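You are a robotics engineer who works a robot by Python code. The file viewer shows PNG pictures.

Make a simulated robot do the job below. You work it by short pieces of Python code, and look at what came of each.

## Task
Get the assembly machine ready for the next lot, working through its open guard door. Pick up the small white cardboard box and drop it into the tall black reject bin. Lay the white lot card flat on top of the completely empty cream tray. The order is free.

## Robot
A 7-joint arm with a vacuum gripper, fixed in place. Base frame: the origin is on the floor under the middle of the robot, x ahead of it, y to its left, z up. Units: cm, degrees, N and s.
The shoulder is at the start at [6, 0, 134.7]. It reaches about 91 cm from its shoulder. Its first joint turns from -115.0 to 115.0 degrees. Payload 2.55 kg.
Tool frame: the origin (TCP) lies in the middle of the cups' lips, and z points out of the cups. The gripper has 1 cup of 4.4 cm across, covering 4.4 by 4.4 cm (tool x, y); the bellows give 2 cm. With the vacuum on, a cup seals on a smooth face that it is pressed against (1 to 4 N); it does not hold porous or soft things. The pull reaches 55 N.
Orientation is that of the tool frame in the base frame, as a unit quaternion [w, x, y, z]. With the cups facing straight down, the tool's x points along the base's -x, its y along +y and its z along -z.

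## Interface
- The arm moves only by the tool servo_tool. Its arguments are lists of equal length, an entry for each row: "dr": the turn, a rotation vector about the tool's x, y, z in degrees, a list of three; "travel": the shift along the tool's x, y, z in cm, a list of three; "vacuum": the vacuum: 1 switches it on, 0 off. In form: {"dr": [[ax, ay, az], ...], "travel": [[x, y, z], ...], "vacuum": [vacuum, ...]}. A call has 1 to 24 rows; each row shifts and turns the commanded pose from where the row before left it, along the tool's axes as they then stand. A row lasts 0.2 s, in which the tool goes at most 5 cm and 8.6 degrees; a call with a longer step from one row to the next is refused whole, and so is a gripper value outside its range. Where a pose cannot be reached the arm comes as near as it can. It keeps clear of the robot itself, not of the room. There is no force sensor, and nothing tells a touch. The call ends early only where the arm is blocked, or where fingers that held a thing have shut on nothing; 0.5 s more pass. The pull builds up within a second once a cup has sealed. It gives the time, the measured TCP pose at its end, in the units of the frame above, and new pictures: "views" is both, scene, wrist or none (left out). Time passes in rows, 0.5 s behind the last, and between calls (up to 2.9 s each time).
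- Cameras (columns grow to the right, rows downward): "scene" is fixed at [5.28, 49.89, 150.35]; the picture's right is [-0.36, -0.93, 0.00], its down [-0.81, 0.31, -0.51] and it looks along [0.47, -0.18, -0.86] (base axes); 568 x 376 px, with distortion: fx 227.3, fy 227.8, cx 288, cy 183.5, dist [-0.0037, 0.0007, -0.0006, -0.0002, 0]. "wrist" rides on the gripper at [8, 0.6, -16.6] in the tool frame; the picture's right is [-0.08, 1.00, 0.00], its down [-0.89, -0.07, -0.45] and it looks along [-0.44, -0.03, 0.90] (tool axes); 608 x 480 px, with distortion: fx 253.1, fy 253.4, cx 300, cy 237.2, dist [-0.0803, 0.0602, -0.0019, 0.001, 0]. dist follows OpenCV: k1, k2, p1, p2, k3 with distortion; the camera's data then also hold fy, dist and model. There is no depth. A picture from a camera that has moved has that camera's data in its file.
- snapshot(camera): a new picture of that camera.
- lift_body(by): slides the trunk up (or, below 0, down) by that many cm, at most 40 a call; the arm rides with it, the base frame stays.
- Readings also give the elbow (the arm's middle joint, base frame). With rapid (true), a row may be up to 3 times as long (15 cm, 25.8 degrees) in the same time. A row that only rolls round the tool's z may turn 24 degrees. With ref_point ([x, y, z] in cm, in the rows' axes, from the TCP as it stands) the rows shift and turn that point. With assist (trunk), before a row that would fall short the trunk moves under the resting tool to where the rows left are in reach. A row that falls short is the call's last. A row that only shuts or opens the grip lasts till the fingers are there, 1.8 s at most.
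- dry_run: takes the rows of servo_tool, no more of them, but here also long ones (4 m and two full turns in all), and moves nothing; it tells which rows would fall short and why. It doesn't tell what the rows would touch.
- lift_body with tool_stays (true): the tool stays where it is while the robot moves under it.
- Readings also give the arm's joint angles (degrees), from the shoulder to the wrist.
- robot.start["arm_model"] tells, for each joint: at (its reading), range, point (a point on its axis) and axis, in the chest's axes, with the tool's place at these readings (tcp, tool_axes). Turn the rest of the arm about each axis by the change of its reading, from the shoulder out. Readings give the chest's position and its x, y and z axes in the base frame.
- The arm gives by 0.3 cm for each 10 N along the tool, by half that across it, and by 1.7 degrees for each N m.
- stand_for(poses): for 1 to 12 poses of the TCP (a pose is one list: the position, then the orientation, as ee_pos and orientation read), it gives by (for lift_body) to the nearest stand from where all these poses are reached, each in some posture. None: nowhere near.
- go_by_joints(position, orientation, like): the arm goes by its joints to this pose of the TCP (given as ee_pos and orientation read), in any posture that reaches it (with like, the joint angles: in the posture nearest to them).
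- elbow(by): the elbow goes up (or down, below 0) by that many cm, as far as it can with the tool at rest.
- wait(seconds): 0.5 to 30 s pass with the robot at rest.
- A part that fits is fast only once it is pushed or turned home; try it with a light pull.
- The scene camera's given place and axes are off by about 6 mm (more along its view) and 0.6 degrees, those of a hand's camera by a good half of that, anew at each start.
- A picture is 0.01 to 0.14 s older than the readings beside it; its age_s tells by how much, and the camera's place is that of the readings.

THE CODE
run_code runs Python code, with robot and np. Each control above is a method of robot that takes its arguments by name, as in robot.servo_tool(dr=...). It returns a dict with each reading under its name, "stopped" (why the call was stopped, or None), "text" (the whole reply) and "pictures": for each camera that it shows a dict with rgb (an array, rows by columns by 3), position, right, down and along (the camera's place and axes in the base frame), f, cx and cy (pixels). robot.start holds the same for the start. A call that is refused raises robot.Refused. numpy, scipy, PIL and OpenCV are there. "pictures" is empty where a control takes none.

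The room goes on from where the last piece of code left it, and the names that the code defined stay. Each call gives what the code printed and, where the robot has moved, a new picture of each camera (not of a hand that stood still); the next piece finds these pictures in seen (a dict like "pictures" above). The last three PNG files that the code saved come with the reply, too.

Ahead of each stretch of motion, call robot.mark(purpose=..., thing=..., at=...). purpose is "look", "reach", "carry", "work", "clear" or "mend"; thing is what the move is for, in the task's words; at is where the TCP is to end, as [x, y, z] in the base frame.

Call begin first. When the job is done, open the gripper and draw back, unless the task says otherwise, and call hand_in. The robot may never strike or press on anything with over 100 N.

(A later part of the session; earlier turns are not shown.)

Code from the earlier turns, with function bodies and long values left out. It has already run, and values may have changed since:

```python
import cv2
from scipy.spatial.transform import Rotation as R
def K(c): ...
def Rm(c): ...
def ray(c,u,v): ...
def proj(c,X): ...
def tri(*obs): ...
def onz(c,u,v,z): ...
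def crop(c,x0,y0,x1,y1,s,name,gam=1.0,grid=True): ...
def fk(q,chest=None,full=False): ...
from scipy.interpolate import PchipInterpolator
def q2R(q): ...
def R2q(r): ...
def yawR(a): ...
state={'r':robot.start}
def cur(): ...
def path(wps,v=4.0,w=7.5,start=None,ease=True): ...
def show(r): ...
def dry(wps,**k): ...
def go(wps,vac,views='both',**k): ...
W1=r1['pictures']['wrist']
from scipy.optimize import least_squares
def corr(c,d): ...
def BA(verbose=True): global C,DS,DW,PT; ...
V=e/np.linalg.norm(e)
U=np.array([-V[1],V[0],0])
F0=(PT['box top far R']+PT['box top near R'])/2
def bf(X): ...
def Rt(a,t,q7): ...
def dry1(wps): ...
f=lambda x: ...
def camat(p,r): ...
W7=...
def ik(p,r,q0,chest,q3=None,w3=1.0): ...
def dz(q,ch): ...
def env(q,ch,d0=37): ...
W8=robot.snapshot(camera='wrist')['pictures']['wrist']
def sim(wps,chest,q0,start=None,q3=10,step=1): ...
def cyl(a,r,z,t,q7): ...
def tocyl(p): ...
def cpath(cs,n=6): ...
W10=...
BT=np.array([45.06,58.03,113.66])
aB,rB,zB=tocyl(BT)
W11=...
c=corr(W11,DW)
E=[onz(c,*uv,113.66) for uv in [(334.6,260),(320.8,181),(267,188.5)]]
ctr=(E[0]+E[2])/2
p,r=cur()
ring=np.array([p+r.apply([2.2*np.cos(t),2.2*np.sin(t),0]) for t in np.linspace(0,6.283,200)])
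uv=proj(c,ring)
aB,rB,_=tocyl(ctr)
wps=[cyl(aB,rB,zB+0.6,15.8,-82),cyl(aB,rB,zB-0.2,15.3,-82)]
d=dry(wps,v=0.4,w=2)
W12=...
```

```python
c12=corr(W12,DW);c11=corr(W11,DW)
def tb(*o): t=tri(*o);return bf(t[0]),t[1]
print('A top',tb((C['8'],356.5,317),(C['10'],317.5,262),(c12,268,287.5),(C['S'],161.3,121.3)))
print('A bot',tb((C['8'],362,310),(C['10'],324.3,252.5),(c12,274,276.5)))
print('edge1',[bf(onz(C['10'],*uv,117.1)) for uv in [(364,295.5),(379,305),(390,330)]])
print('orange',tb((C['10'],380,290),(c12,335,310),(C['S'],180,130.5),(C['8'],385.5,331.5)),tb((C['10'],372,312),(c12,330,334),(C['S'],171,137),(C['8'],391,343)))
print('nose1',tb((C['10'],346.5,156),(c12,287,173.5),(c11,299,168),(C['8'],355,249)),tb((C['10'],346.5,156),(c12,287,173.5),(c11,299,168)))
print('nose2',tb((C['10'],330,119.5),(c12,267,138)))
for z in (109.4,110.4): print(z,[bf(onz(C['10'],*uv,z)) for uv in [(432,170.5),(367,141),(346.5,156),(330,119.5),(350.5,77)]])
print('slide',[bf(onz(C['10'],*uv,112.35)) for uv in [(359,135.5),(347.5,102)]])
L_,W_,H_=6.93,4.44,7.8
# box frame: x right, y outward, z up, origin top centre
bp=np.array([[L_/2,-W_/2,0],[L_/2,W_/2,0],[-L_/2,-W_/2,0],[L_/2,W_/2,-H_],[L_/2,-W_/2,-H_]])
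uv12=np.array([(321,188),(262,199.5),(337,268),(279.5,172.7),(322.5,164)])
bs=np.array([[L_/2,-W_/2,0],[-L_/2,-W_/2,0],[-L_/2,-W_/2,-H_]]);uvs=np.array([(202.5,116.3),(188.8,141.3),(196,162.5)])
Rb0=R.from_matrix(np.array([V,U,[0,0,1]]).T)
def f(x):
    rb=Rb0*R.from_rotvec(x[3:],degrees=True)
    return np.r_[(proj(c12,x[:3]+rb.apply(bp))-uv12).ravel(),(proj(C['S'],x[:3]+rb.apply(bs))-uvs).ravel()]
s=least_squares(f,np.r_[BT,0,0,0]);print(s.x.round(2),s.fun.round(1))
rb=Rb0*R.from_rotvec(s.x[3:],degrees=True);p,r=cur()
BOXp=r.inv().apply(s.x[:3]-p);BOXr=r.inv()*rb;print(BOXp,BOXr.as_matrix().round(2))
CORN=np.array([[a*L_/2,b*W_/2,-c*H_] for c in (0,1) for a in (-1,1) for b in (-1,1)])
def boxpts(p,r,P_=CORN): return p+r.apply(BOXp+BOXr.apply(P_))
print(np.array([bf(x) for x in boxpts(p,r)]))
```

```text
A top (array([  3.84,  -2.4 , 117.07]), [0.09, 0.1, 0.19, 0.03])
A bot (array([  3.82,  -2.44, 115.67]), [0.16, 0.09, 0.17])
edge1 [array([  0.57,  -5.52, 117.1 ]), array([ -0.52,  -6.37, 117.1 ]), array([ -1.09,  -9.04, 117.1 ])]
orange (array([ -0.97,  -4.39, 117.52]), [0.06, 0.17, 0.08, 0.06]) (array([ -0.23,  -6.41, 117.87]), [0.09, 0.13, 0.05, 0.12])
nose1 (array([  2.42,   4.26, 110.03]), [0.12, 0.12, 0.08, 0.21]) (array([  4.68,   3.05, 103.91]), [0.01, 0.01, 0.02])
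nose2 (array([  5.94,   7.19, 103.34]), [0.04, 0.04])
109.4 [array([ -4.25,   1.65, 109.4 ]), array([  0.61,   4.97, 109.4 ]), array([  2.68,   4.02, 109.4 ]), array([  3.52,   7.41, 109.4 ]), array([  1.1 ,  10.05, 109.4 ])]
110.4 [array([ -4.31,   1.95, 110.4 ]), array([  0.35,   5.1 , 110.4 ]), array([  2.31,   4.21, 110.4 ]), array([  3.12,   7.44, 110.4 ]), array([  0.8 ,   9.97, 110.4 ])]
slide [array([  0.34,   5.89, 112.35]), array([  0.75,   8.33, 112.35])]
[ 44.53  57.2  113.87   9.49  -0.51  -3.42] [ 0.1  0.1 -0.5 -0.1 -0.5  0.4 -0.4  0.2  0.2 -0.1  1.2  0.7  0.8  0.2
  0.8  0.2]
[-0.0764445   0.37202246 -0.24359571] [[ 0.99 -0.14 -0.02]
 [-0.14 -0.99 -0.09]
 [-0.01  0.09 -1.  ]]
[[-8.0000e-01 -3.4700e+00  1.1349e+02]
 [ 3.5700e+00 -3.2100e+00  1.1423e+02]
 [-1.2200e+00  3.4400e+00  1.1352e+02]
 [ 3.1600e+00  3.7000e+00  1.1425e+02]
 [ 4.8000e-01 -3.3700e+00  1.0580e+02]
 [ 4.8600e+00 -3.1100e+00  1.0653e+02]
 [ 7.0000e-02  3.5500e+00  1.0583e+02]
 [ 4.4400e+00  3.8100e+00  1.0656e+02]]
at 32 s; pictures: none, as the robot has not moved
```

```python
pipe=[tri((C['S'],*a),(C['8'],*b)) for a,b in [((167.5,52),(222,199)),((163,30),(197,208)),((177,19),(176,180)),((195,29),(181,150)),((205,45),(198,127))]];print(pipe)
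print('bar end',tri((C['S'],225,41),(C['8'],193.5,114.5)),'slide top',tri((C['1'],126,407.5),(C['8'],185,17.5),(C['S'],252.5,50)),'cable',tri((C['1'],168,432),(C['8'],213,105),(C['7'],14,208)),'knob',tri((C['S'],230,53.5),(C['8'],207,91)))
BIN=np.array([86.1,36.1,104.5]);ab=np.radians(-10.2);BX=np.array([np.cos(ab),np.sin(ab),0]);BY=np.array([-BX[1],BX[0],0])
print([(((np.array(x)-BIN[:2])@BX[:2]).round(2),((np.array(x)-BIN[:2])@BY[:2]).round(2)) for x in [(93.05,40.05),(91.2,30.25),(79.57,34.12),(80.81,41.13),(82.54,41.96),(83.83,31.55),(79.8,32.5),(92.1,30.3)]])
def prism(P_,poly,z0,z1):
    cnt=np.array(poly,np.float32).reshape(-1,1,2);out=[]
    for x in P_:
        d=-cv2.pointPolygonTest(cnt,(float(x[0]),float(x[1])),True);h=max(z0-x[2],x[2]-z1)
        out.append(np.hypot(max(d,0),max(h,0)) if max(d,h)>0 else max(d,h))
    return np.array(out)
PR={'press':([(-1.09,-9.04),(-0.52,-6.37),(3.84,-2.4),(11.07,-5.06),(13,-12)],115.65,117.1),
'orange':([(-1.5,-4.3),(-0.5,-4.2),(0.3,-6.4),(-0.8,-6.8)],117,118.4),
'plate':([(-18.2,4.4),(-4.31,1.95),(0.35,5.1),(0.8,9.97),(-3,14),(-17,15)],109.4,110.45),
'nose':([(2.6,4.1),(3.45,7.4),(-1,8.5),(-1.5,5.3)],104,110.3),
'slide':([(0.34,5.89),(0.75,8.33),(-6,9.5),(-6.2,7)],110,112.4),
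'block':([(-6.2,5.45),(-17.6,8.5),(-17,13),(-5.5,10)],110,115.1),
'nest':([(-0.3,-1.8),(-0.6,3),(3.8,3.3),(4.1,-1.5)],100,105.8),
'cyl':([(5+5.4*np.cos(t),-12.6+5.4*np.sin(t)) for t in np.linspace(0,6.28,16)],117,160)}
g=np.linspace(-.5,.5,9);SURF=np.array([[a*L_,b*W_,(c-.5)*H_] for a in g for b in g for c in g if max(abs(a),abs(b),abs(c))>.49])
TS=[([2.1*np.cos(t),2.1*np.sin(t),-.3],.15) for t in np.linspace(0,6.28,12)]+[([1.5*np.cos(t),1.5*np.sin(t),-1.2],.3) for t in np.linspace(0,6.28,12)]+[([0,0,-z],1.0) for z in np.arange(2,10,.5)]+[([0,0,-z],3) for z in (12,14)]+[([0,0,-z],3.7) for z in (17,20,23)]+[([0,0,-27.3],5.5),([-3.3,0,-11.5],2),([-3.3,0,-14],2),([9,.6,-18],3)]
def clear(p,r):
    Pw=np.r_[boxpts(p,r,SURF),p+r.apply([a for a,_ in TS])];rad=np.r_[np.zeros(len(SURF)),[b for _,b in TS]]
    Pb=np.c_[(Pw-F0)@U,(Pw-F0)@V,Pw[:,2]]
    o={k:round(float((prism(Pb,*v)-rad).min()),1) for k,v in PR.items()}
    pc=PchipInterpolator(range(5),np.array([x[0] for x in pipe]))(np.linspace(0,4,20))
    o['pipe']=round(float((np.linalg.norm(Pw[:,None]-pc[None],axis=2).min(1)-rad).min()-3),1)
    o={k:v for k,v in o.items() if v<4};o['zmin']=round(float((Pw[:,2]-rad).min()),1);return o
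da=lambda v:-np.degrees(v/72)
startc=cyl(aB,rB,zB-0.2,15.3,-82)
out=[cyl(aB+da(-.15),rB+.3,zB+.35,16.6,-82),cyl(aB+da(-.4),rB+1.3,zB+.4,19,-82),cyl(aB+da(-.3),rB+2.8,zB+.3,22.6,-82),cyl(aB+da(1.5),rB+4.0,zB+.4,25.6,-82),cyl(aB+da(3.8),rB+4.8,zB+3,29,-82)]
_,_,pp,rr=path(out,start=startc,v=0.7,w=2)
for p_,r_ in zip(pp,rr): print(bf(p_),clear(p_,r_))
def binm(p,r):
    B=boxpts(p,r)-BIN;return (B@BX).min(),(B@BX).max(),(B@BY).min(),(B@BY).max(),B[:,2].min()
for az in (24,15,8,0):
  for t in (60,70,80):
    best=[]
    for q7 in range(-170,-20,5):
        r_=Rt(az,t,q7);m=binm(BIN,r_);p_=BIN-BX*(m[0]+m[1])/2-BY*(m[2]+m[3])/2+[0,0,2-m[4]]
        w=p_-27.3*r_.apply([0,0,1]);best.append((round(min(6.1-(m[1]-m[0])/2,4.7-(m[3]-m[2])/2),2),q7,round(tocyl(w)[1],1),round(w[2],1)))
    print(az,t,max(best),[b for b in best if b[1]==-85])
```

```text
[(array([ 74.77,  57.92, 113.53]), [0.55, 0.55]), (array([ 75.95,  56.79, 118.22]), [0.5, 0.5]), (array([ 80.38,  52.75, 117.85]), [0.16, 0.16]), (array([ 81.03,  49.02, 114.35]), [0.06, 0.06]), (array([ 81.54,  47.6 , 109.43]), [0.11, 0.11])]
bar end (array([ 75.66,  42.04, 112.38]), [0.02, 0.02]) slide top (array([ 79.44,  33.48, 106.17]), [0.04, 0.04, 0.07]) cable (array([ 73.92,  41.87, 110.13]), [0.26, 0.55, 0.3]) knob (array([ 77.46,  41.17, 107.78]), [0.16, 0.16])
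[(np.float64(6.14), np.float64(5.12)), (np.float64(6.06), np.float64(-4.85)), (np.float64(-6.08), np.float64(-3.11)), (np.float64(-6.1), np.float64(4.01)), (np.float64(-4.54), np.float64(5.14)), (np.float64(-1.43), np.float64(-4.88)), (np.float64(-5.56), np.float64(-4.66)), (np.float64(6.93), np.float64(-4.65))]
[  2.19   0.24 113.46] {'press': 1.7, 'orange': 3.6, 'plate': 1.1, 'nose': 0.4, 'slide': 2.4, 'nest': -0.3, 'cyl': 3.4, 'zmin': 105.5}
[  2.33   0.18 113.84] {'press': 1.3, 'orange': 3.5, 'plate': 1.3, 'nose': 0.5, 'slide': 2.4, 'nest': 0.1, 'cyl': 3.3, 'zmin': 105.9}
[2.8300e+00 2.0000e-02 1.1404e+02] {'press': 1.0, 'orange': 3.5, 'plate': 1.7, 'nose': 0.7, 'slide': 2.6, 'nest': 0.3, 'cyl': 3.1, 'zmin': 106.0}
[ 3.5600e+00 -8.0000e-02  1.1406e+02] {'press': 0.7, 'orange': 3.7, 'plate': 2.3, 'nose': 0.8, 'slide': 2.9, 'nest': 0.3, 'cyl': 2.8, 'zmin': 106.0}
[  4.35  -0.13 114.01] {'press': 0.7, 'plate': 2.8, 'nose': 0.9, 'slide': 3.2, 'nest': 0.2, 'cyl': 2.6, 'zmin': 106.0}
[4.9700e+00 5.0000e-02 1.1396e+02] {'press': 1.0, 'plate': 3.2, 'nose': 1.0, 'slide': 3.4, 'nest': 0.7, 'cyl': 2.6, 'zmin': 105.9}
[  5.28   0.58 113.97] {'press': 1.2, 'plate': 3.3, 'nose': 0.9, 'slide': 3.2, 'nest': 1.2, 'cyl': 3.1, 'zmin': 105.9}
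[  5.66   1.23 114.  ] {'press': 1.6, 'plate': 3.4, 'nose': 1.2, 'slide': 3.1, 'nest': 1.7, 'cyl': 3.6, 'zmin': 105.9}
[  6.     1.86 114.05] {'press': 2.0, 'plate': 3.7, 'nose': 1.4, 'slide': 3.2, 'nest': 2.2, 'zmin': 106.0}
[  6.26   2.36 114.16] {'press': 2.3, 'plate': 3.9, 'nose': 1.5, 'slide': 3.3, 'nest': 2.6, 'zmin': 106.1}
[  6.45   2.86 114.47] {'press': 2.5, 'nose': 1.7, 'slide': 3.5, 'nest': 3.0, 'zmin': 106.4}
[  6.58   3.34 114.94] {'press': 2.5, 'nose': 1.9, 'slide': 3.8, 'nest': 3.4, 'zmin': 106.9}
[  6.65   3.81 115.56] {'press': 2.7, 'nose': 2.1, 'slide': 3.9, 'nest': 3.8, 'zmin': 107.5}
[  6.67   4.24 116.27] {'press': 2.9, 'nose': 2.4, 'zmin': 108.2}
[  6.66   4.43 116.66] {'press': 3.1, 'nose': 2.6, 'zmin': 108.6}
24 60 (np.float64(0.51), -165, np.float64(61.0), np.float64(127.2)) [(np.float64(-0.69), -85, np.float64(61.3), np.float64(126.8))]
24 70 (np.float64(0.68), -165, np.float64(58.7), np.float64(122.0)) [(np.float64(-0.71), -85, np.float64(58.9), np.float64(121.6))]
24 80 (np.float64(0.88), -165, np.float64(57.3), np.float64(116.4)) [(np.float64(-0.66), -85, np.float64(57.4), np.float64(116.0))]
15 60 (np.float64(0.71), -145, np.float64(61.7), np.float64(127.8)) [(np.float64(-0.36), -85, np.float64(61.7), np.float64(126.8))]
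15 70 (np.float64(0.8), -170, np.float64(59.4), np.float64(121.8)) [(np.float64(-0.38), -85, np.float64(59.4), np.float64(121.6))]
15 80 (np.float64(1.17), -170, np.float64(58.0), np.float64(116.1)) [(np.float64(-0.34), -85, np.float64(57.9), np.float64(116.0))]
8 60 (np.float64(0.9), -145, np.float64(62.9), np.float64(127.8)) [(np.float64(-0.02), -85, np.float64(62.7), np.float64(126.8))]
8 70 (np.float64(0.92), -150, np.float64(60.7), np.float64(122.6)) [(np.float64(-0.03), -85, np.float64(60.5), np.float64(121.6))]
8 80 (np.float64(1.29), -170, np.float64(59.4), np.float64(116.1)) [(np.float64(-0.0), -85, np.float64(59.2), np.float64(116.0))]
0 60 (np.float64(0.96), -160, np.float64(64.7), np.float64(127.4)) [(np.float64(0.45), -85, np.float64(64.5), np.float64(126.8))]
0 70 (np.float64(1.18), -160, np.float64(62.8), np.float64(122.2)) [(np.float64(0.45), -85, np.float64(62.5), np.float64(121.6))]
0 80 (np.float64(1.51), -170, np.float64(61.6), np.float64(116.1)) [(np.float64(0.46), -85, np.float64(61.3), np.float64(116.0))]
at 32 s; pictures: none, as the robot has not moved
```

```python
BIN=np.array([86.12,36.23,104.5])
d=dry(out[:2],start=startc,v=0.7,w=2)
robot.mark(purpose='carry',thing='small white cardboard box',at=[82.4,35.8,112.6])
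r13=go(out[:2],1,start=startc,v=0.7,w=2);print(out[1][0],R2q(out[1][1]))
print(clear(*cur()))
W13=r13['pictures']['wrist'];crop(W13,230,150,370,290,8,'a.png',0.9);crop(r13['pictures']['scene'],150,85,230,175,10,'b.png',0.9)
```

```text
4 every row is in reach
{'stopped': None, 'time_s': 33.0, 'ee_pos': [45.2, 58.75, 114.46], 'orientation': [-0.165, 0.921, -0.351, 0.035], 'joint angles': [-56.0, 78.4, -6.9, 39.7, 0.5, 49.7, -82.5], 'elbow': [23.41, 26.06, 148.08], 'chest position': [-0.54, -0.34, 143.16]}
[ 45.5543366   59.30258092 114.06      ] [np.float64(0.1609131353396606), np.float64(-0.9216899357037454), np.float64(0.35106545005466455), np.float64(-0.03671069429337542)]
{'press': 0.6, 'orange': 3.2, 'plate': 2.0, 'nose': 0.8, 'slide': 2.8, 'nest': 0.7, 'cyl': 3.2, 'zmin': 106.5}
at 33 s; pictures: scene, wrist, a.png, b.png
```

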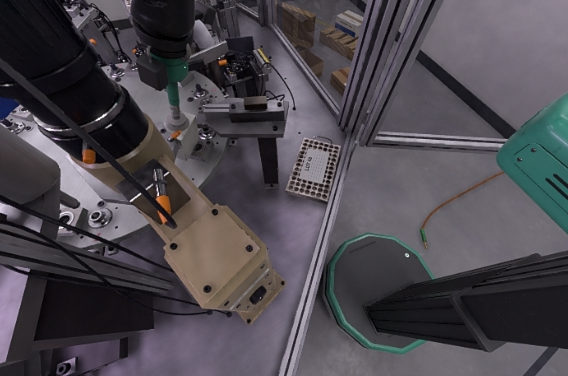

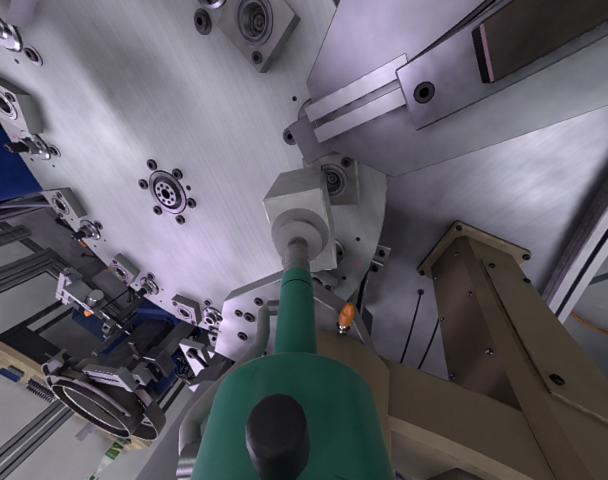

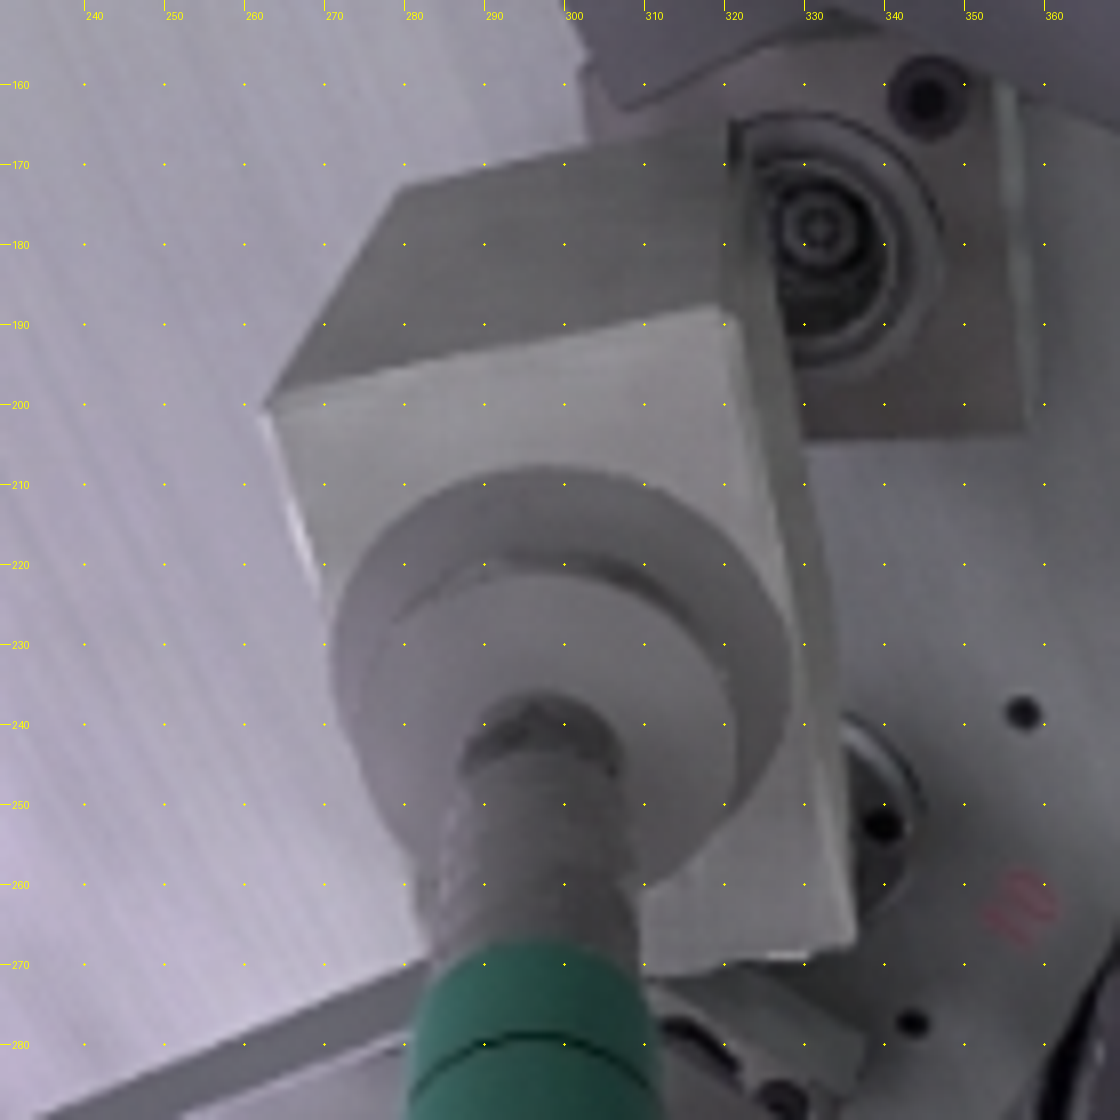

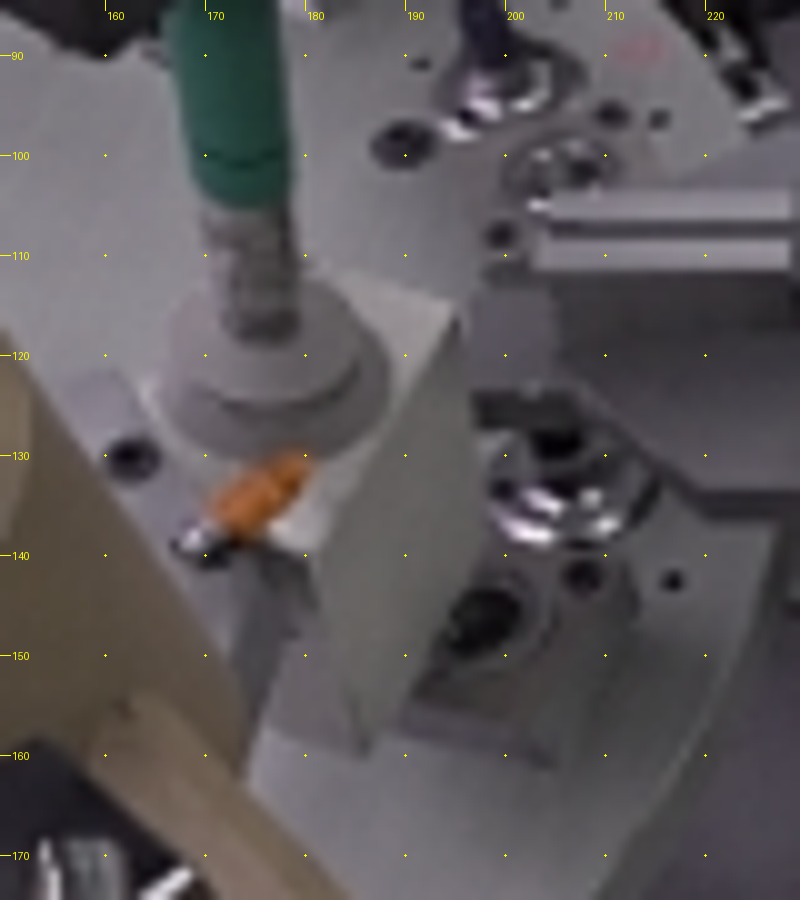

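```python
def wr(a,rw,zw,az,t,q7):
    r_=Rt(az,t,q7);return cyl(a,rw,zw,0,0)[0]+27.3*r_.apply([0,0,1]),r_
Rd=Rt(7,72,-155);m=binm(BIN,Rd);Pd=BIN-BX*(m[0]+m[1])/2-BY*(m[2]+m[3])/2+[0,0,2-m[4]]
print(Pd,np.round(binm(Pd,Rd),2),tocyl(Pd-27.3*Rd.apply([0,0,1])))
out2=[cyl(aB+da(-.1),rB+2.4,zB+.45,22.6,-82),cyl(aB+da(1.6),rB+3.7,zB+.55,25.8,-82),cyl(aB+da(3.8),rB+4.6,zB+2.6,29.5,-82)]
sw=[wr(51.5,61,140.5,46,46,-95),wr(47.5,61,140.5,31,66,-118),wr(40,61,140.3,17,72,-140),(Pd+[0,0,13],Rd)]
A=path(out2,v=1.2,w=2.5);B=path(sw,start=out2[-1],v=4,w=8)
print(len(A[0]),len(B[0]))
q=np.array(r13['joint angles']);c_=r13['chest position']
for p_,r_ in list(zip(A[2],A[3]))+list(zip(B[2],B[3]))[1:]:
    q,e=ik(p_,r_,q,c_,-5);print(p_.round(1),q.round(0),round(e,2),env(q,c_,37),clear(p_,r_))
print(clear(Pd,Rd))
DR=A[0]+B[0];TR=A[1]+B[1]
if len(DR)<=24: print(robot.dry_run(dr=DR,travel=TR,vacuum=[1]*len(DR))['text'])
```

```text
[ 82.6958346   36.48144561 112.89019029] [-5.11  5.11 -3.54  3.54  2.  ] (np.float64(33.12729116377934), np.float64(60.69019794908297), np.float64(121.32635423891112))
7 14
[ 45.2  58.8 114.5] [-56.  78.  -5.  37.   0.  51. -82.] 0.0 154.7 {'press': 0.6, 'orange': 3.2, 'plate': 2.0, 'nose': 0.8, 'slide': 2.8, 'nest': 0.7, 'cyl': 3.2, 'zmin': 106.5}
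[ 45.5  59.3 114.3] [-56.  79.  -5.  35.   0.  50. -82.] 0.0 153.9 {'press': 0.6, 'orange': 3.6, 'plate': 2.4, 'nose': 0.9, 'slide': 2.9, 'nest': 0.5, 'cyl': 2.9, 'zmin': 106.3}
[ 46.4  60.  114.1] [-56.  81.  -5.  33.   0.  49. -82.] 0.0 153.1 {'press': 0.8, 'plate': 2.9, 'nose': 0.7, 'slide': 3.0, 'nest': 0.4, 'cyl': 2.9, 'zmin': 106.1}
[ 47.6  60.1 114.1] [-55.  81.  -5.  33.   0.  46. -82.] 0.0 153.1 {'press': 1.4, 'plate': 3.1, 'nose': 0.9, 'slide': 2.9, 'nest': 1.3, 'cyl': 3.7, 'zmin': 106.1}
[ 48.7  60.1 114.2] [-55.  81.  -5.  34.   0.  44. -82.] 0.0 153.1 {'press': 2.1, 'plate': 3.6, 'nose': 1.2, 'slide': 3.0, 'nest': 2.3, 'zmin': 106.2}
[ 49.7  60.  114.7] [-54.  80.  -5.  35.   0.  42. -82.] 0.0 153.6 {'press': 2.5, 'nose': 1.6, 'slide': 3.4, 'nest': 3.0, 'zmin': 106.7}
[ 50.6  59.7 115.7] [-53.  78.  -5.  39.   0.  40. -82.] 0.0 154.8 {'press': 2.8, 'nose': 2.0, 'slide': 3.8, 'nest': 3.8, 'zmin': 107.7}
[ 50.9  59.5 116.3] [-53.  76.  -5.  41.   0.  39. -82.] 0.0 155.5 {'press': 3.0, 'nose': 2.3, 'zmin': 108.2}
[ 52.3  60.4 117.4] [-53.  77.  -5.  39.  -2.  36. -82.] 0.0 155.3 {'zmin': 109.3}
[ 55.2  61.6 119.6] [-53.  77.  -5.  39.  -6.  30. -82.] 0.0 155.2 {'zmin': 111.5}
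[ 58.1  62.  121.8] [-52.  76.  -5.  40. -12.  23. -81.] 0.0 155.6 {'zmin': 113.8}
[ 61.2  61.5 124.3] [-51.  76.  -5.  38. -25.  21. -73.] 0.0 155.4 {'zmin': 116.3}
[ 64.3  60.3 126.8] [-50.  76.  -5.  39. -41.  18. -63.] 0.0 155.7 {'pipe': 3.2, 'zmin': 119.0}
[ 67.4  58.7 128.8] [-48.  76.  -5.  40. -64.  16. -45.] 0.0 155.8 {'pipe': 3.4, 'zmin': 121.3}
[ 70.1  56.9 129.9] [-47.  77.  -5.  37. -74.  17. -41.] 0.0 155.0 {'pipe': 2.6, 'zmin': 122.6}
[ 72.8  54.1 130.9] [-45.  78.  -5.  36. -75.  19. -45.] 0.0 154.6 {'pipe': 2.4, 'zmin': 123.6}
[ 75.2  50.8 131.5] [-43.  77.  -5.  38. -84.  20. -42.] 0.0 155.1 {'pipe': 3.6, 'zmin': 124.5}
[ 77.4  47.5 131.9] [-41.  76.  -5.  40. -94.  22. -37.] 0.0 155.4 {'zmin': 125.0}
[ 79.2  44.4 131.4] [-38.  76.  -5.  40. -95.  23. -40.] 0.0 155.1 {'zmin': 124.7}
[ 80.8  41.2 129.8] [-36.  78.  -5.  40. -97.  24. -42.] 0.0 154.0 {'zmin': 123.1}
[ 82.1  38.1 127.3] [ -34.   81.   -5.   39. -101.   25.  -42.] 0.0 152.4 {'zmin': 120.8}
[ 82.7  36.5 125.9] [ -33.   83.   -5.   39. -103.   26.  -42.] 0.0 151.4 {'zmin': 119.5}
{'zmin': 106.5}
every row is in reach
at 33 s; pictures: scene, wrist
```

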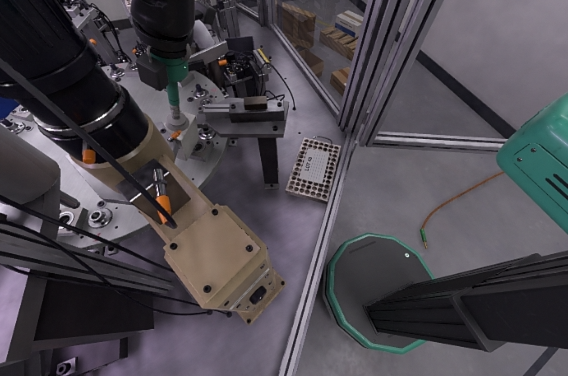

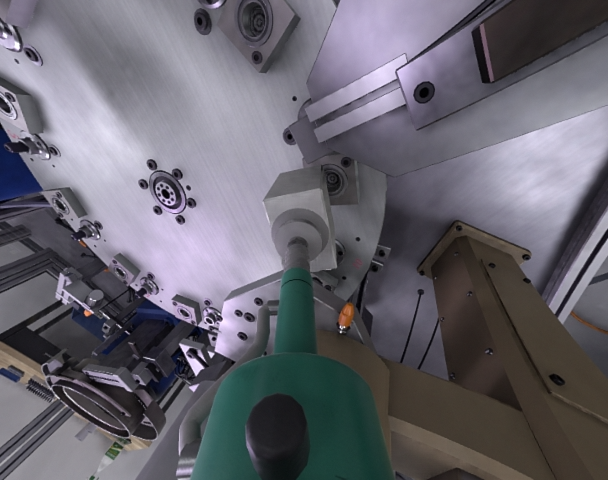

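```python
sw=[wr(52,61,141,47.5,47,-95),wr(49.5,61,141.5,35,71,-116),wr(40,61,141,17,76,-140),(Pd+[0,0,13],Rd)]
A=path(out2,v=1.2,w=2.5);B=path(sw,start=out2[-1],v=3.8,w=7.5)
print([clear(p_,r_).get('pipe') for p_,r_ in zip(B[2],B[3])],[clear(p_,r_).get('cyl') for p_,r_ in zip(B[2],B[3])])
DR=A[0]+B[0];TR=A[1]+B[1];print(len(DR))
t_=robot.dry_run(dr=DR,travel=TR,vacuum=[1]*len(DR))['text'];print(t_)
if 'every row' in t_:
    robot.mark(purpose='carry',thing='small white cardboard box',at=list(map(float,Pd)))
    r14=robot.servo_tool(dr=DR,travel=TR,vacuum=[1]*len(DR),views='both');state['r']=r14;print(r14['text'])
    W14=r14['pictures']['wrist'];crop(W14,120,80,480,400,5,'a.png',0.6);print(np.round(binm(*cur()),2))
```

```text
[None, None, None, None, None, None, None, None, None, None, None, None, None, None, None, None, None, None] [None, None, None, None, None, None, None, None, None, None, None, None, None, None, None, None, None, None]
24
every row is in reach
time_s: 38.4
ee_pos: [82.43, 36.74, 125.82]
orientation: [-0.159, 0.799, -0.127, 0.566]
joint angles: [-32.8, 78.9, 10.6, 23.4, -95.6, 24.8, -50.1]
elbow: [32.37, 16.6, 142.71]
joints allow a turn about the tool's z of: [240.0, -130.0]
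trunk travel left (down, up): [-98.7, 0.3]
chest position: [-1.26, 0.3, 143.23]
chest axes: [[1.0, 0.0, 0.0089], [0.0, 1.0, -0.0016], [-0.0089, 0.0016, 1.0]]
[-5.4   4.79 -3.33  3.7  14.94]
at 38 s; pictures: scene, wrist, a.png
```

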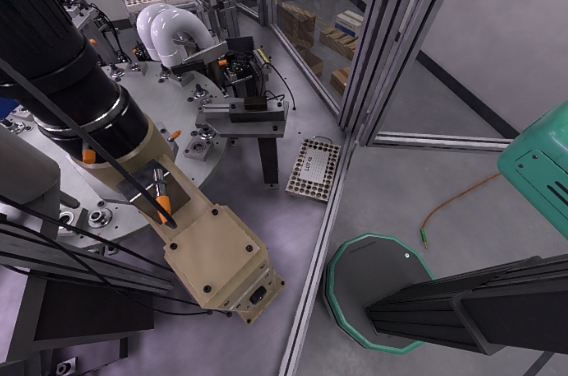

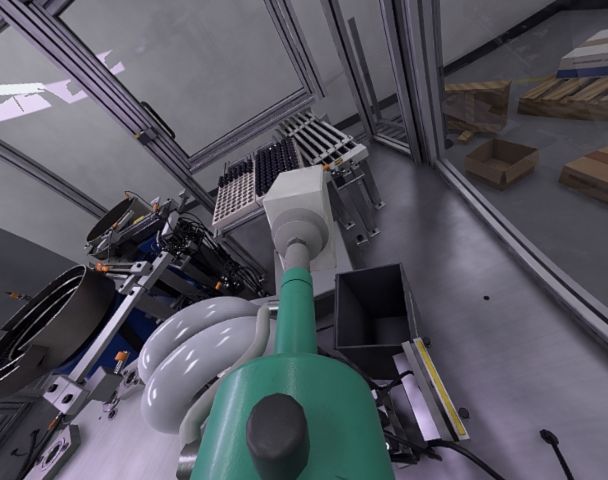

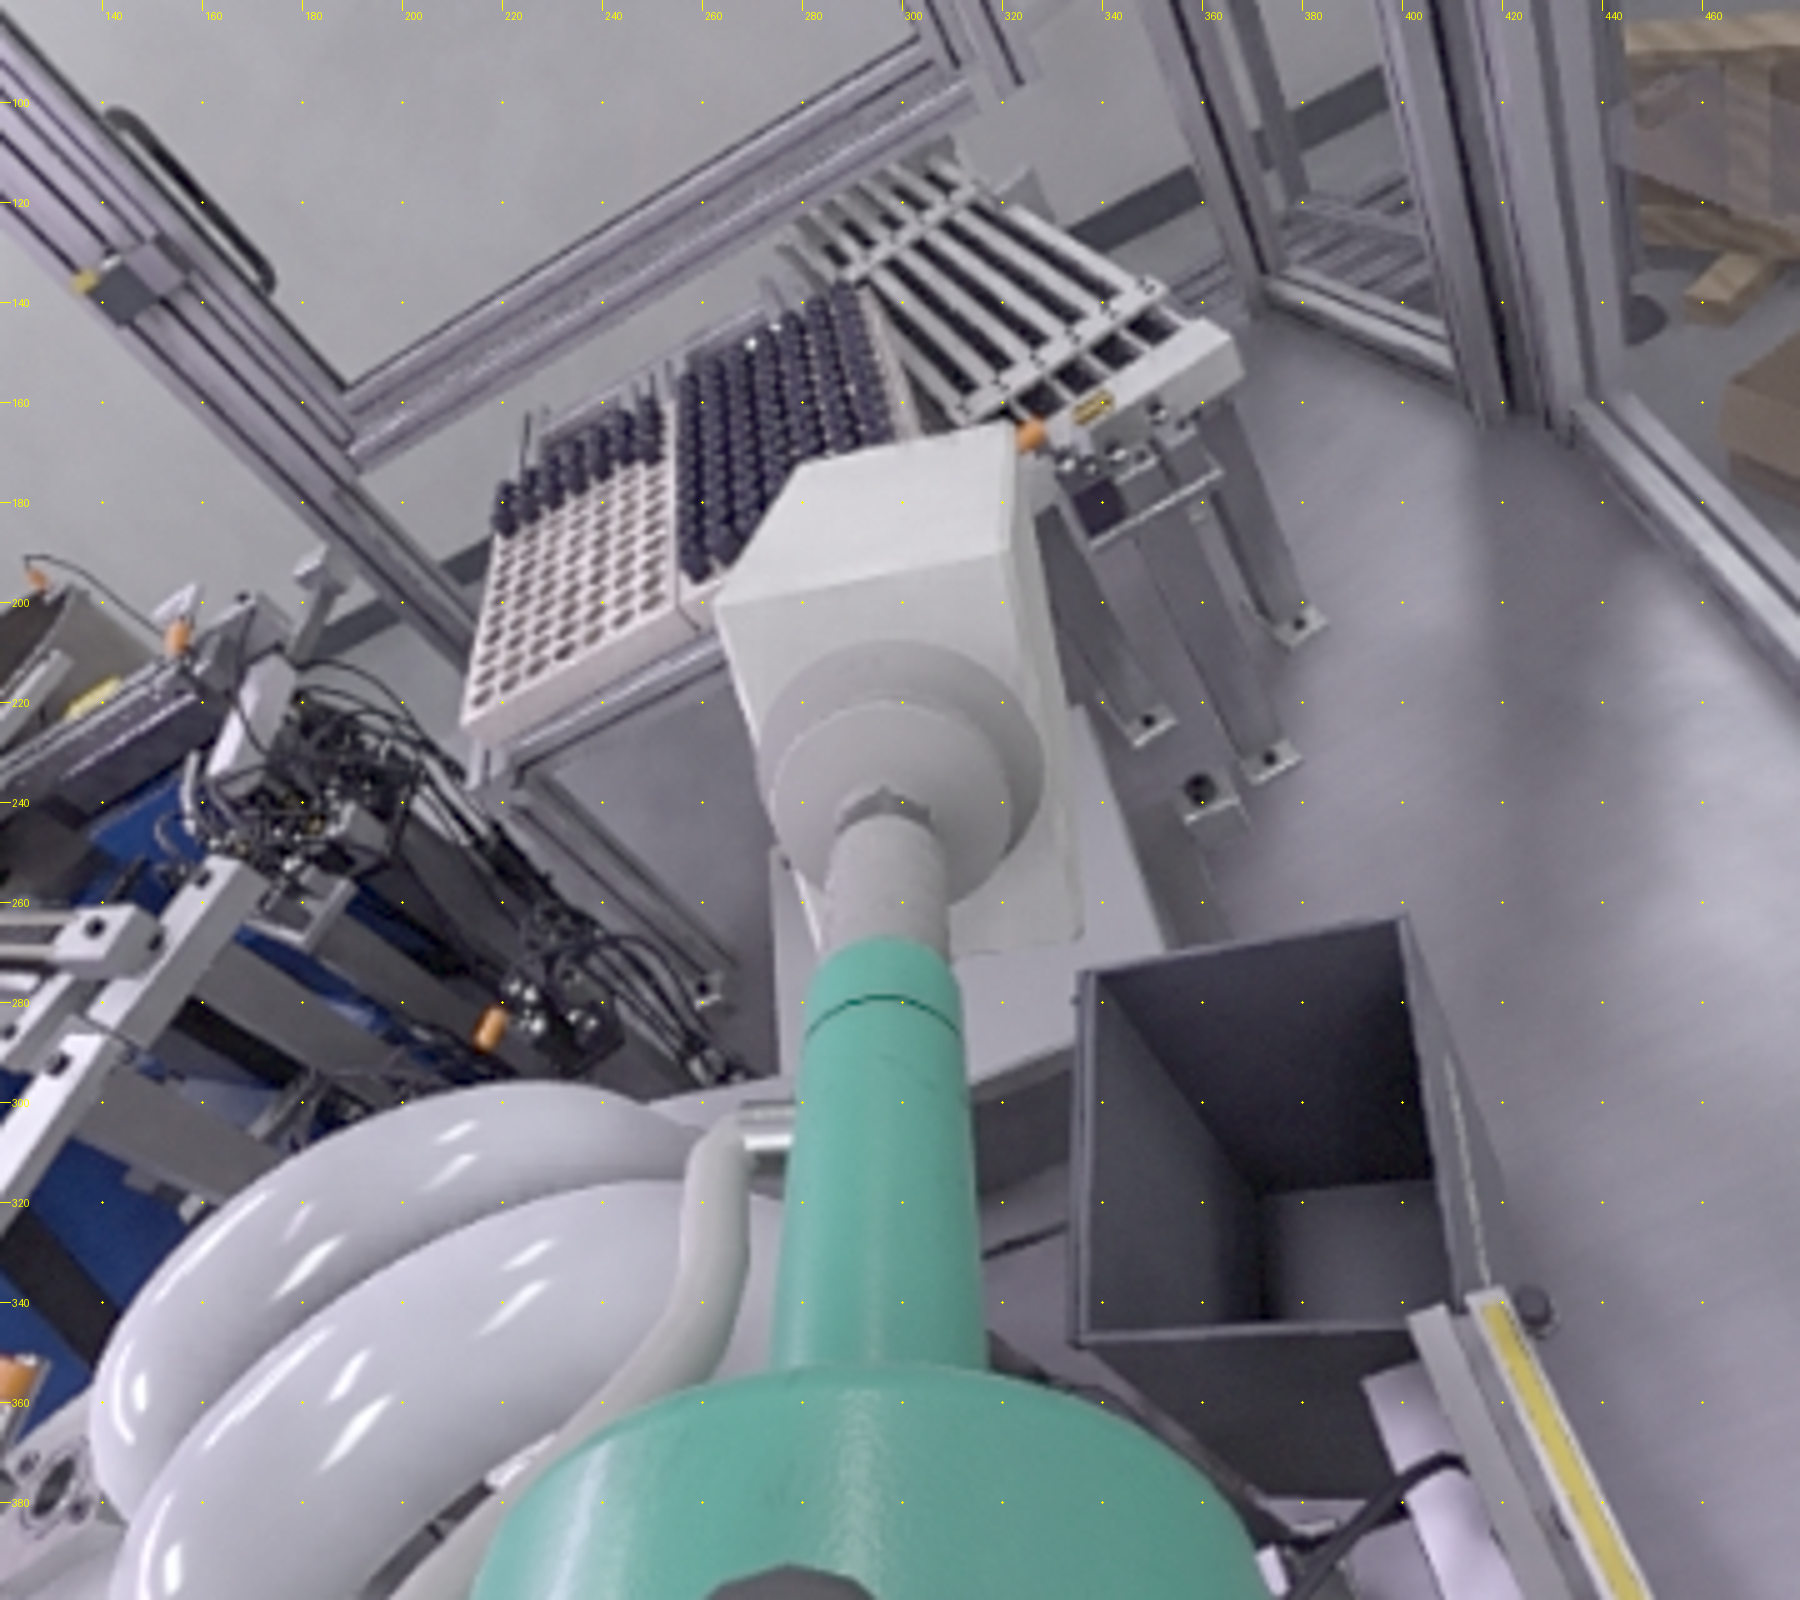

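```python
c14=corr(W14,DW)
FL=tri((c14,335.3,273.5),(C['8'],162,52),(C['1'],139.5,438),(C['S'],224.6,38.5));FR=tri((c14,401.3,262.5),(C['1'],97.5,421),(C['S'],252,35.8));print(FL,FR)
print('check',proj(c14,PT['table hole2']),proj(c14,PT['cable end']))
zr=104.5
Q=[onz(c14,*uv,zr) for uv in [(335.3,273.5),(401.3,262.5),(335,348.5),(412.7,339),(400,346)]];print(Q)
print([((x-BIN)@BX,(x-BIN)@BY) for x in Q])
print('slide',[((onz(c14,*uv,106.2)-BIN)@BX,(onz(c14,*uv,106.2)-BIN)@BY) for uv in [(401,342.5),(409,340.5)]])
print('floor',onz(c14,372,317.5,84.4))
crop(W14,320,250,580,470,6,'a.png',0.6)
```

```text
(array([ 93.04,  40.11, 104.48]), [0.29, 0.02, 0.1, 0.26]) (array([ 91.4 ,  30.14, 104.22]), [0.24, 0.11, 0.15])
check [[485.26477293 296.85738535]] [[545.24370741 434.00607077]]
[array([ 93.19,  40.39, 104.5 ]), array([ 91.15,  29.9 , 104.5 ]), array([ 81.07,  42.25, 104.5 ]), array([ 79.94,  32.03, 104.5 ]), array([ 79.47,  33.75, 104.5 ])]
[(np.float64(6.221590428613067), np.float64(5.346242843211503)), (np.float64(6.07145031430825), np.float64(-5.339221954637796)), (np.float64(-6.036237956968575), np.float64(5.030579621360942)), (np.float64(-5.3385729479076725), np.float64(-5.228005248645838)), (np.float64(-6.105730637002898), np.float64(-3.6184186308889466))]
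slide [(np.float64(-6.231735862468916), np.float64(-4.0475138221405595)), (np.float64(-6.045592294409112), np.float64(-4.969115998825258))]
floor [93.4  39.66 84.4 ]
at 38 s; pictures: a.png
```

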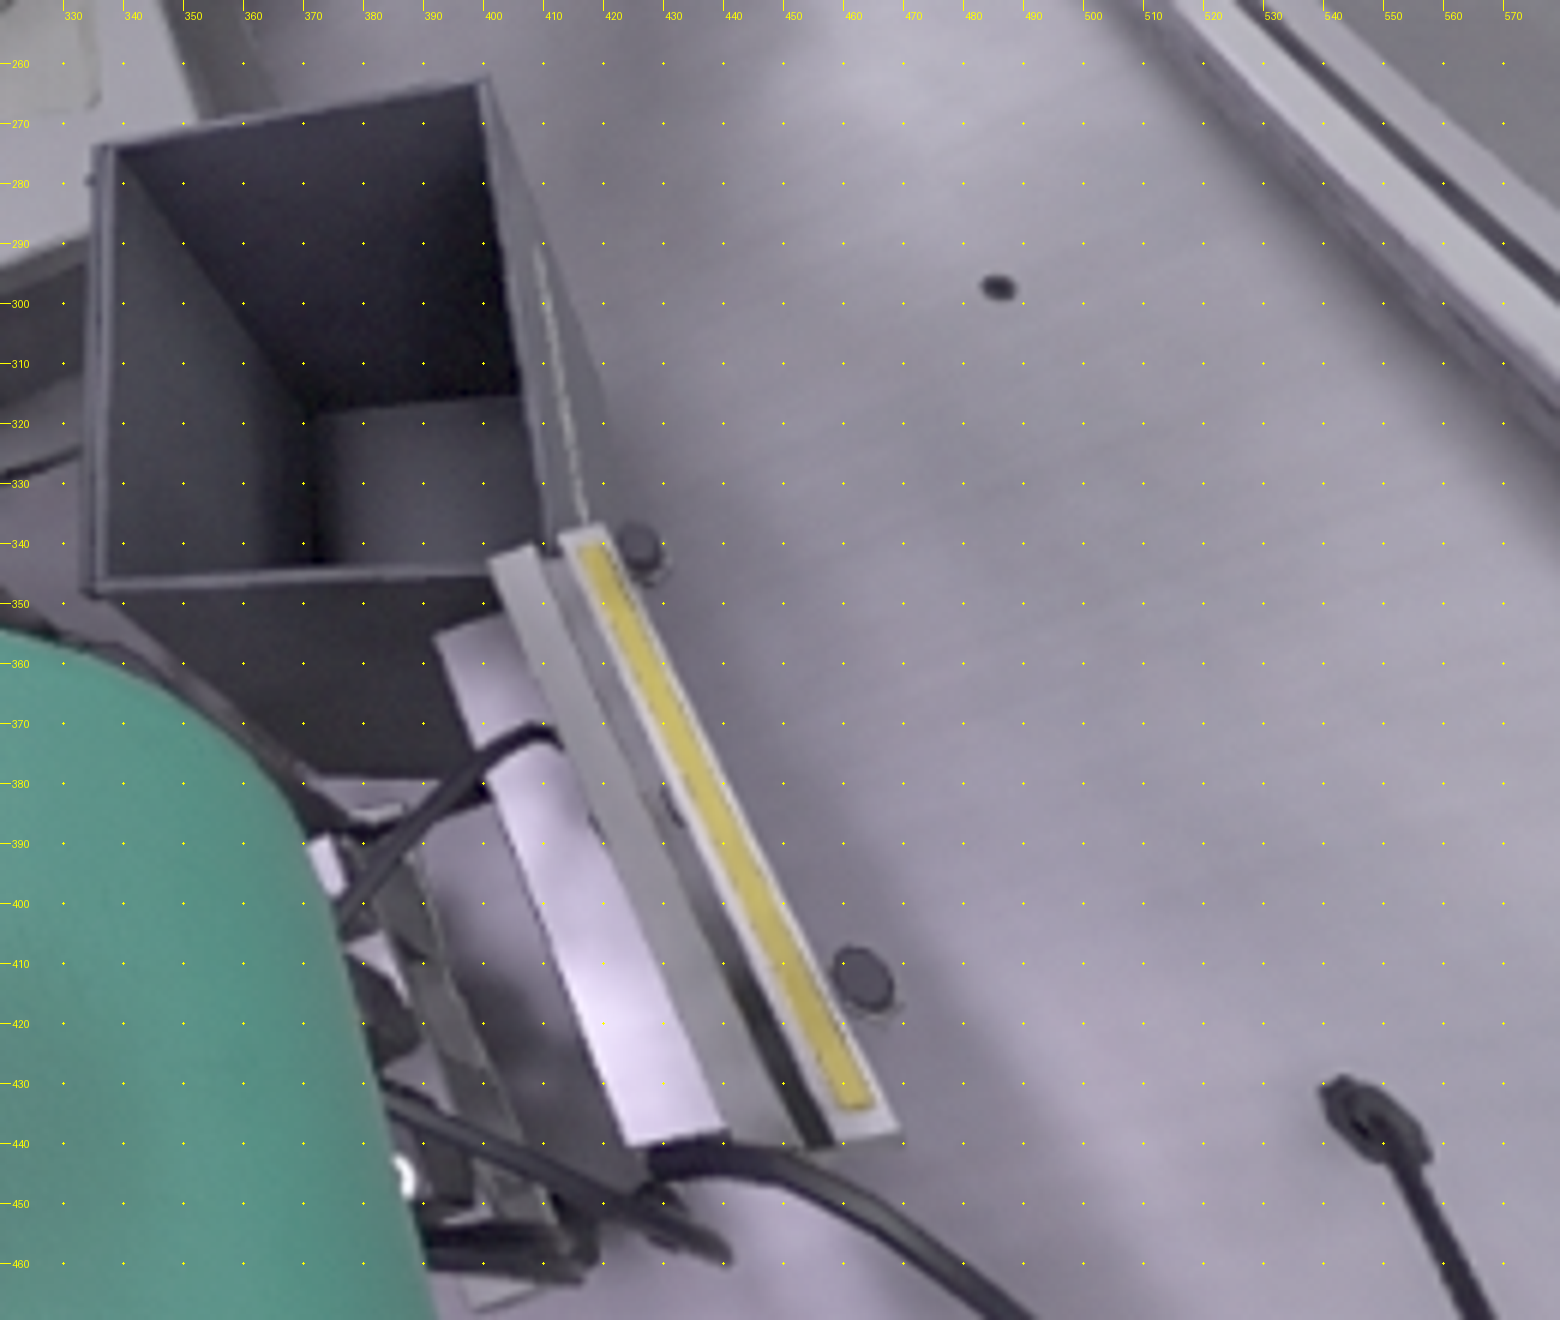

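```python
BIN=np.array([86.15,36.15,104.5])
robot.mark(purpose='carry',thing='small white cardboard box',at=list(map(float,Pd)))
r15=robot.lift_body(by=-12);state['r']=r15;print(r15['text']);print(np.round(binm(*cur()),2))
W15=robot.snapshot(camera='wrist')['pictures']['wrist'];S15=robot.snapshot(camera='scene')['pictures']['scene']
c15=corr(W15,DW);print(proj(c15,Q[:3]),proj(c15,boxpts(*cur())))
crop(W15,200,120,460,400,6,'a.png',0.6);crop(S15,190,0,320,100,10,'b.png',0.6)
```

```text
time_s: 40.5
ee_pos: [82.34, 36.72, 113.93]
orientation: [-0.16, 0.8, -0.124, 0.565]
joint angles: [-32.8, 79.7, 12.6, 20.7, -95.8, 24.5, -50.1]
elbow: [31.87, 16.92, 130.87]
trunk travel left (down, up): [-86.7, 12.3]
chest position: [-0.93, 0.21, 132.29]
chest axes: [[1.0, 0.0, 0.0081], [0.0, 1.0, -0.0015], [-0.0081, 0.0015, 1.0]]
[-5.55  4.67 -3.28  3.77  3.04]
[[302.48278984 229.20665864]
 [381.74191782 209.20982775]
 [292.59437678 315.08312153]] [[336.26894589 268.25620637]
 [284.08802536 275.07609248]
 [320.65200202 186.9639529 ]
 [260.41302682 198.56248171]
 [333.855637   226.57596178]
 [294.29252202 232.9548242 ]
 [322.19746444 163.03381051]
 [278.35444907 172.16134037]]
at 40 s; pictures: scene, wrist, a.png, b.png
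```

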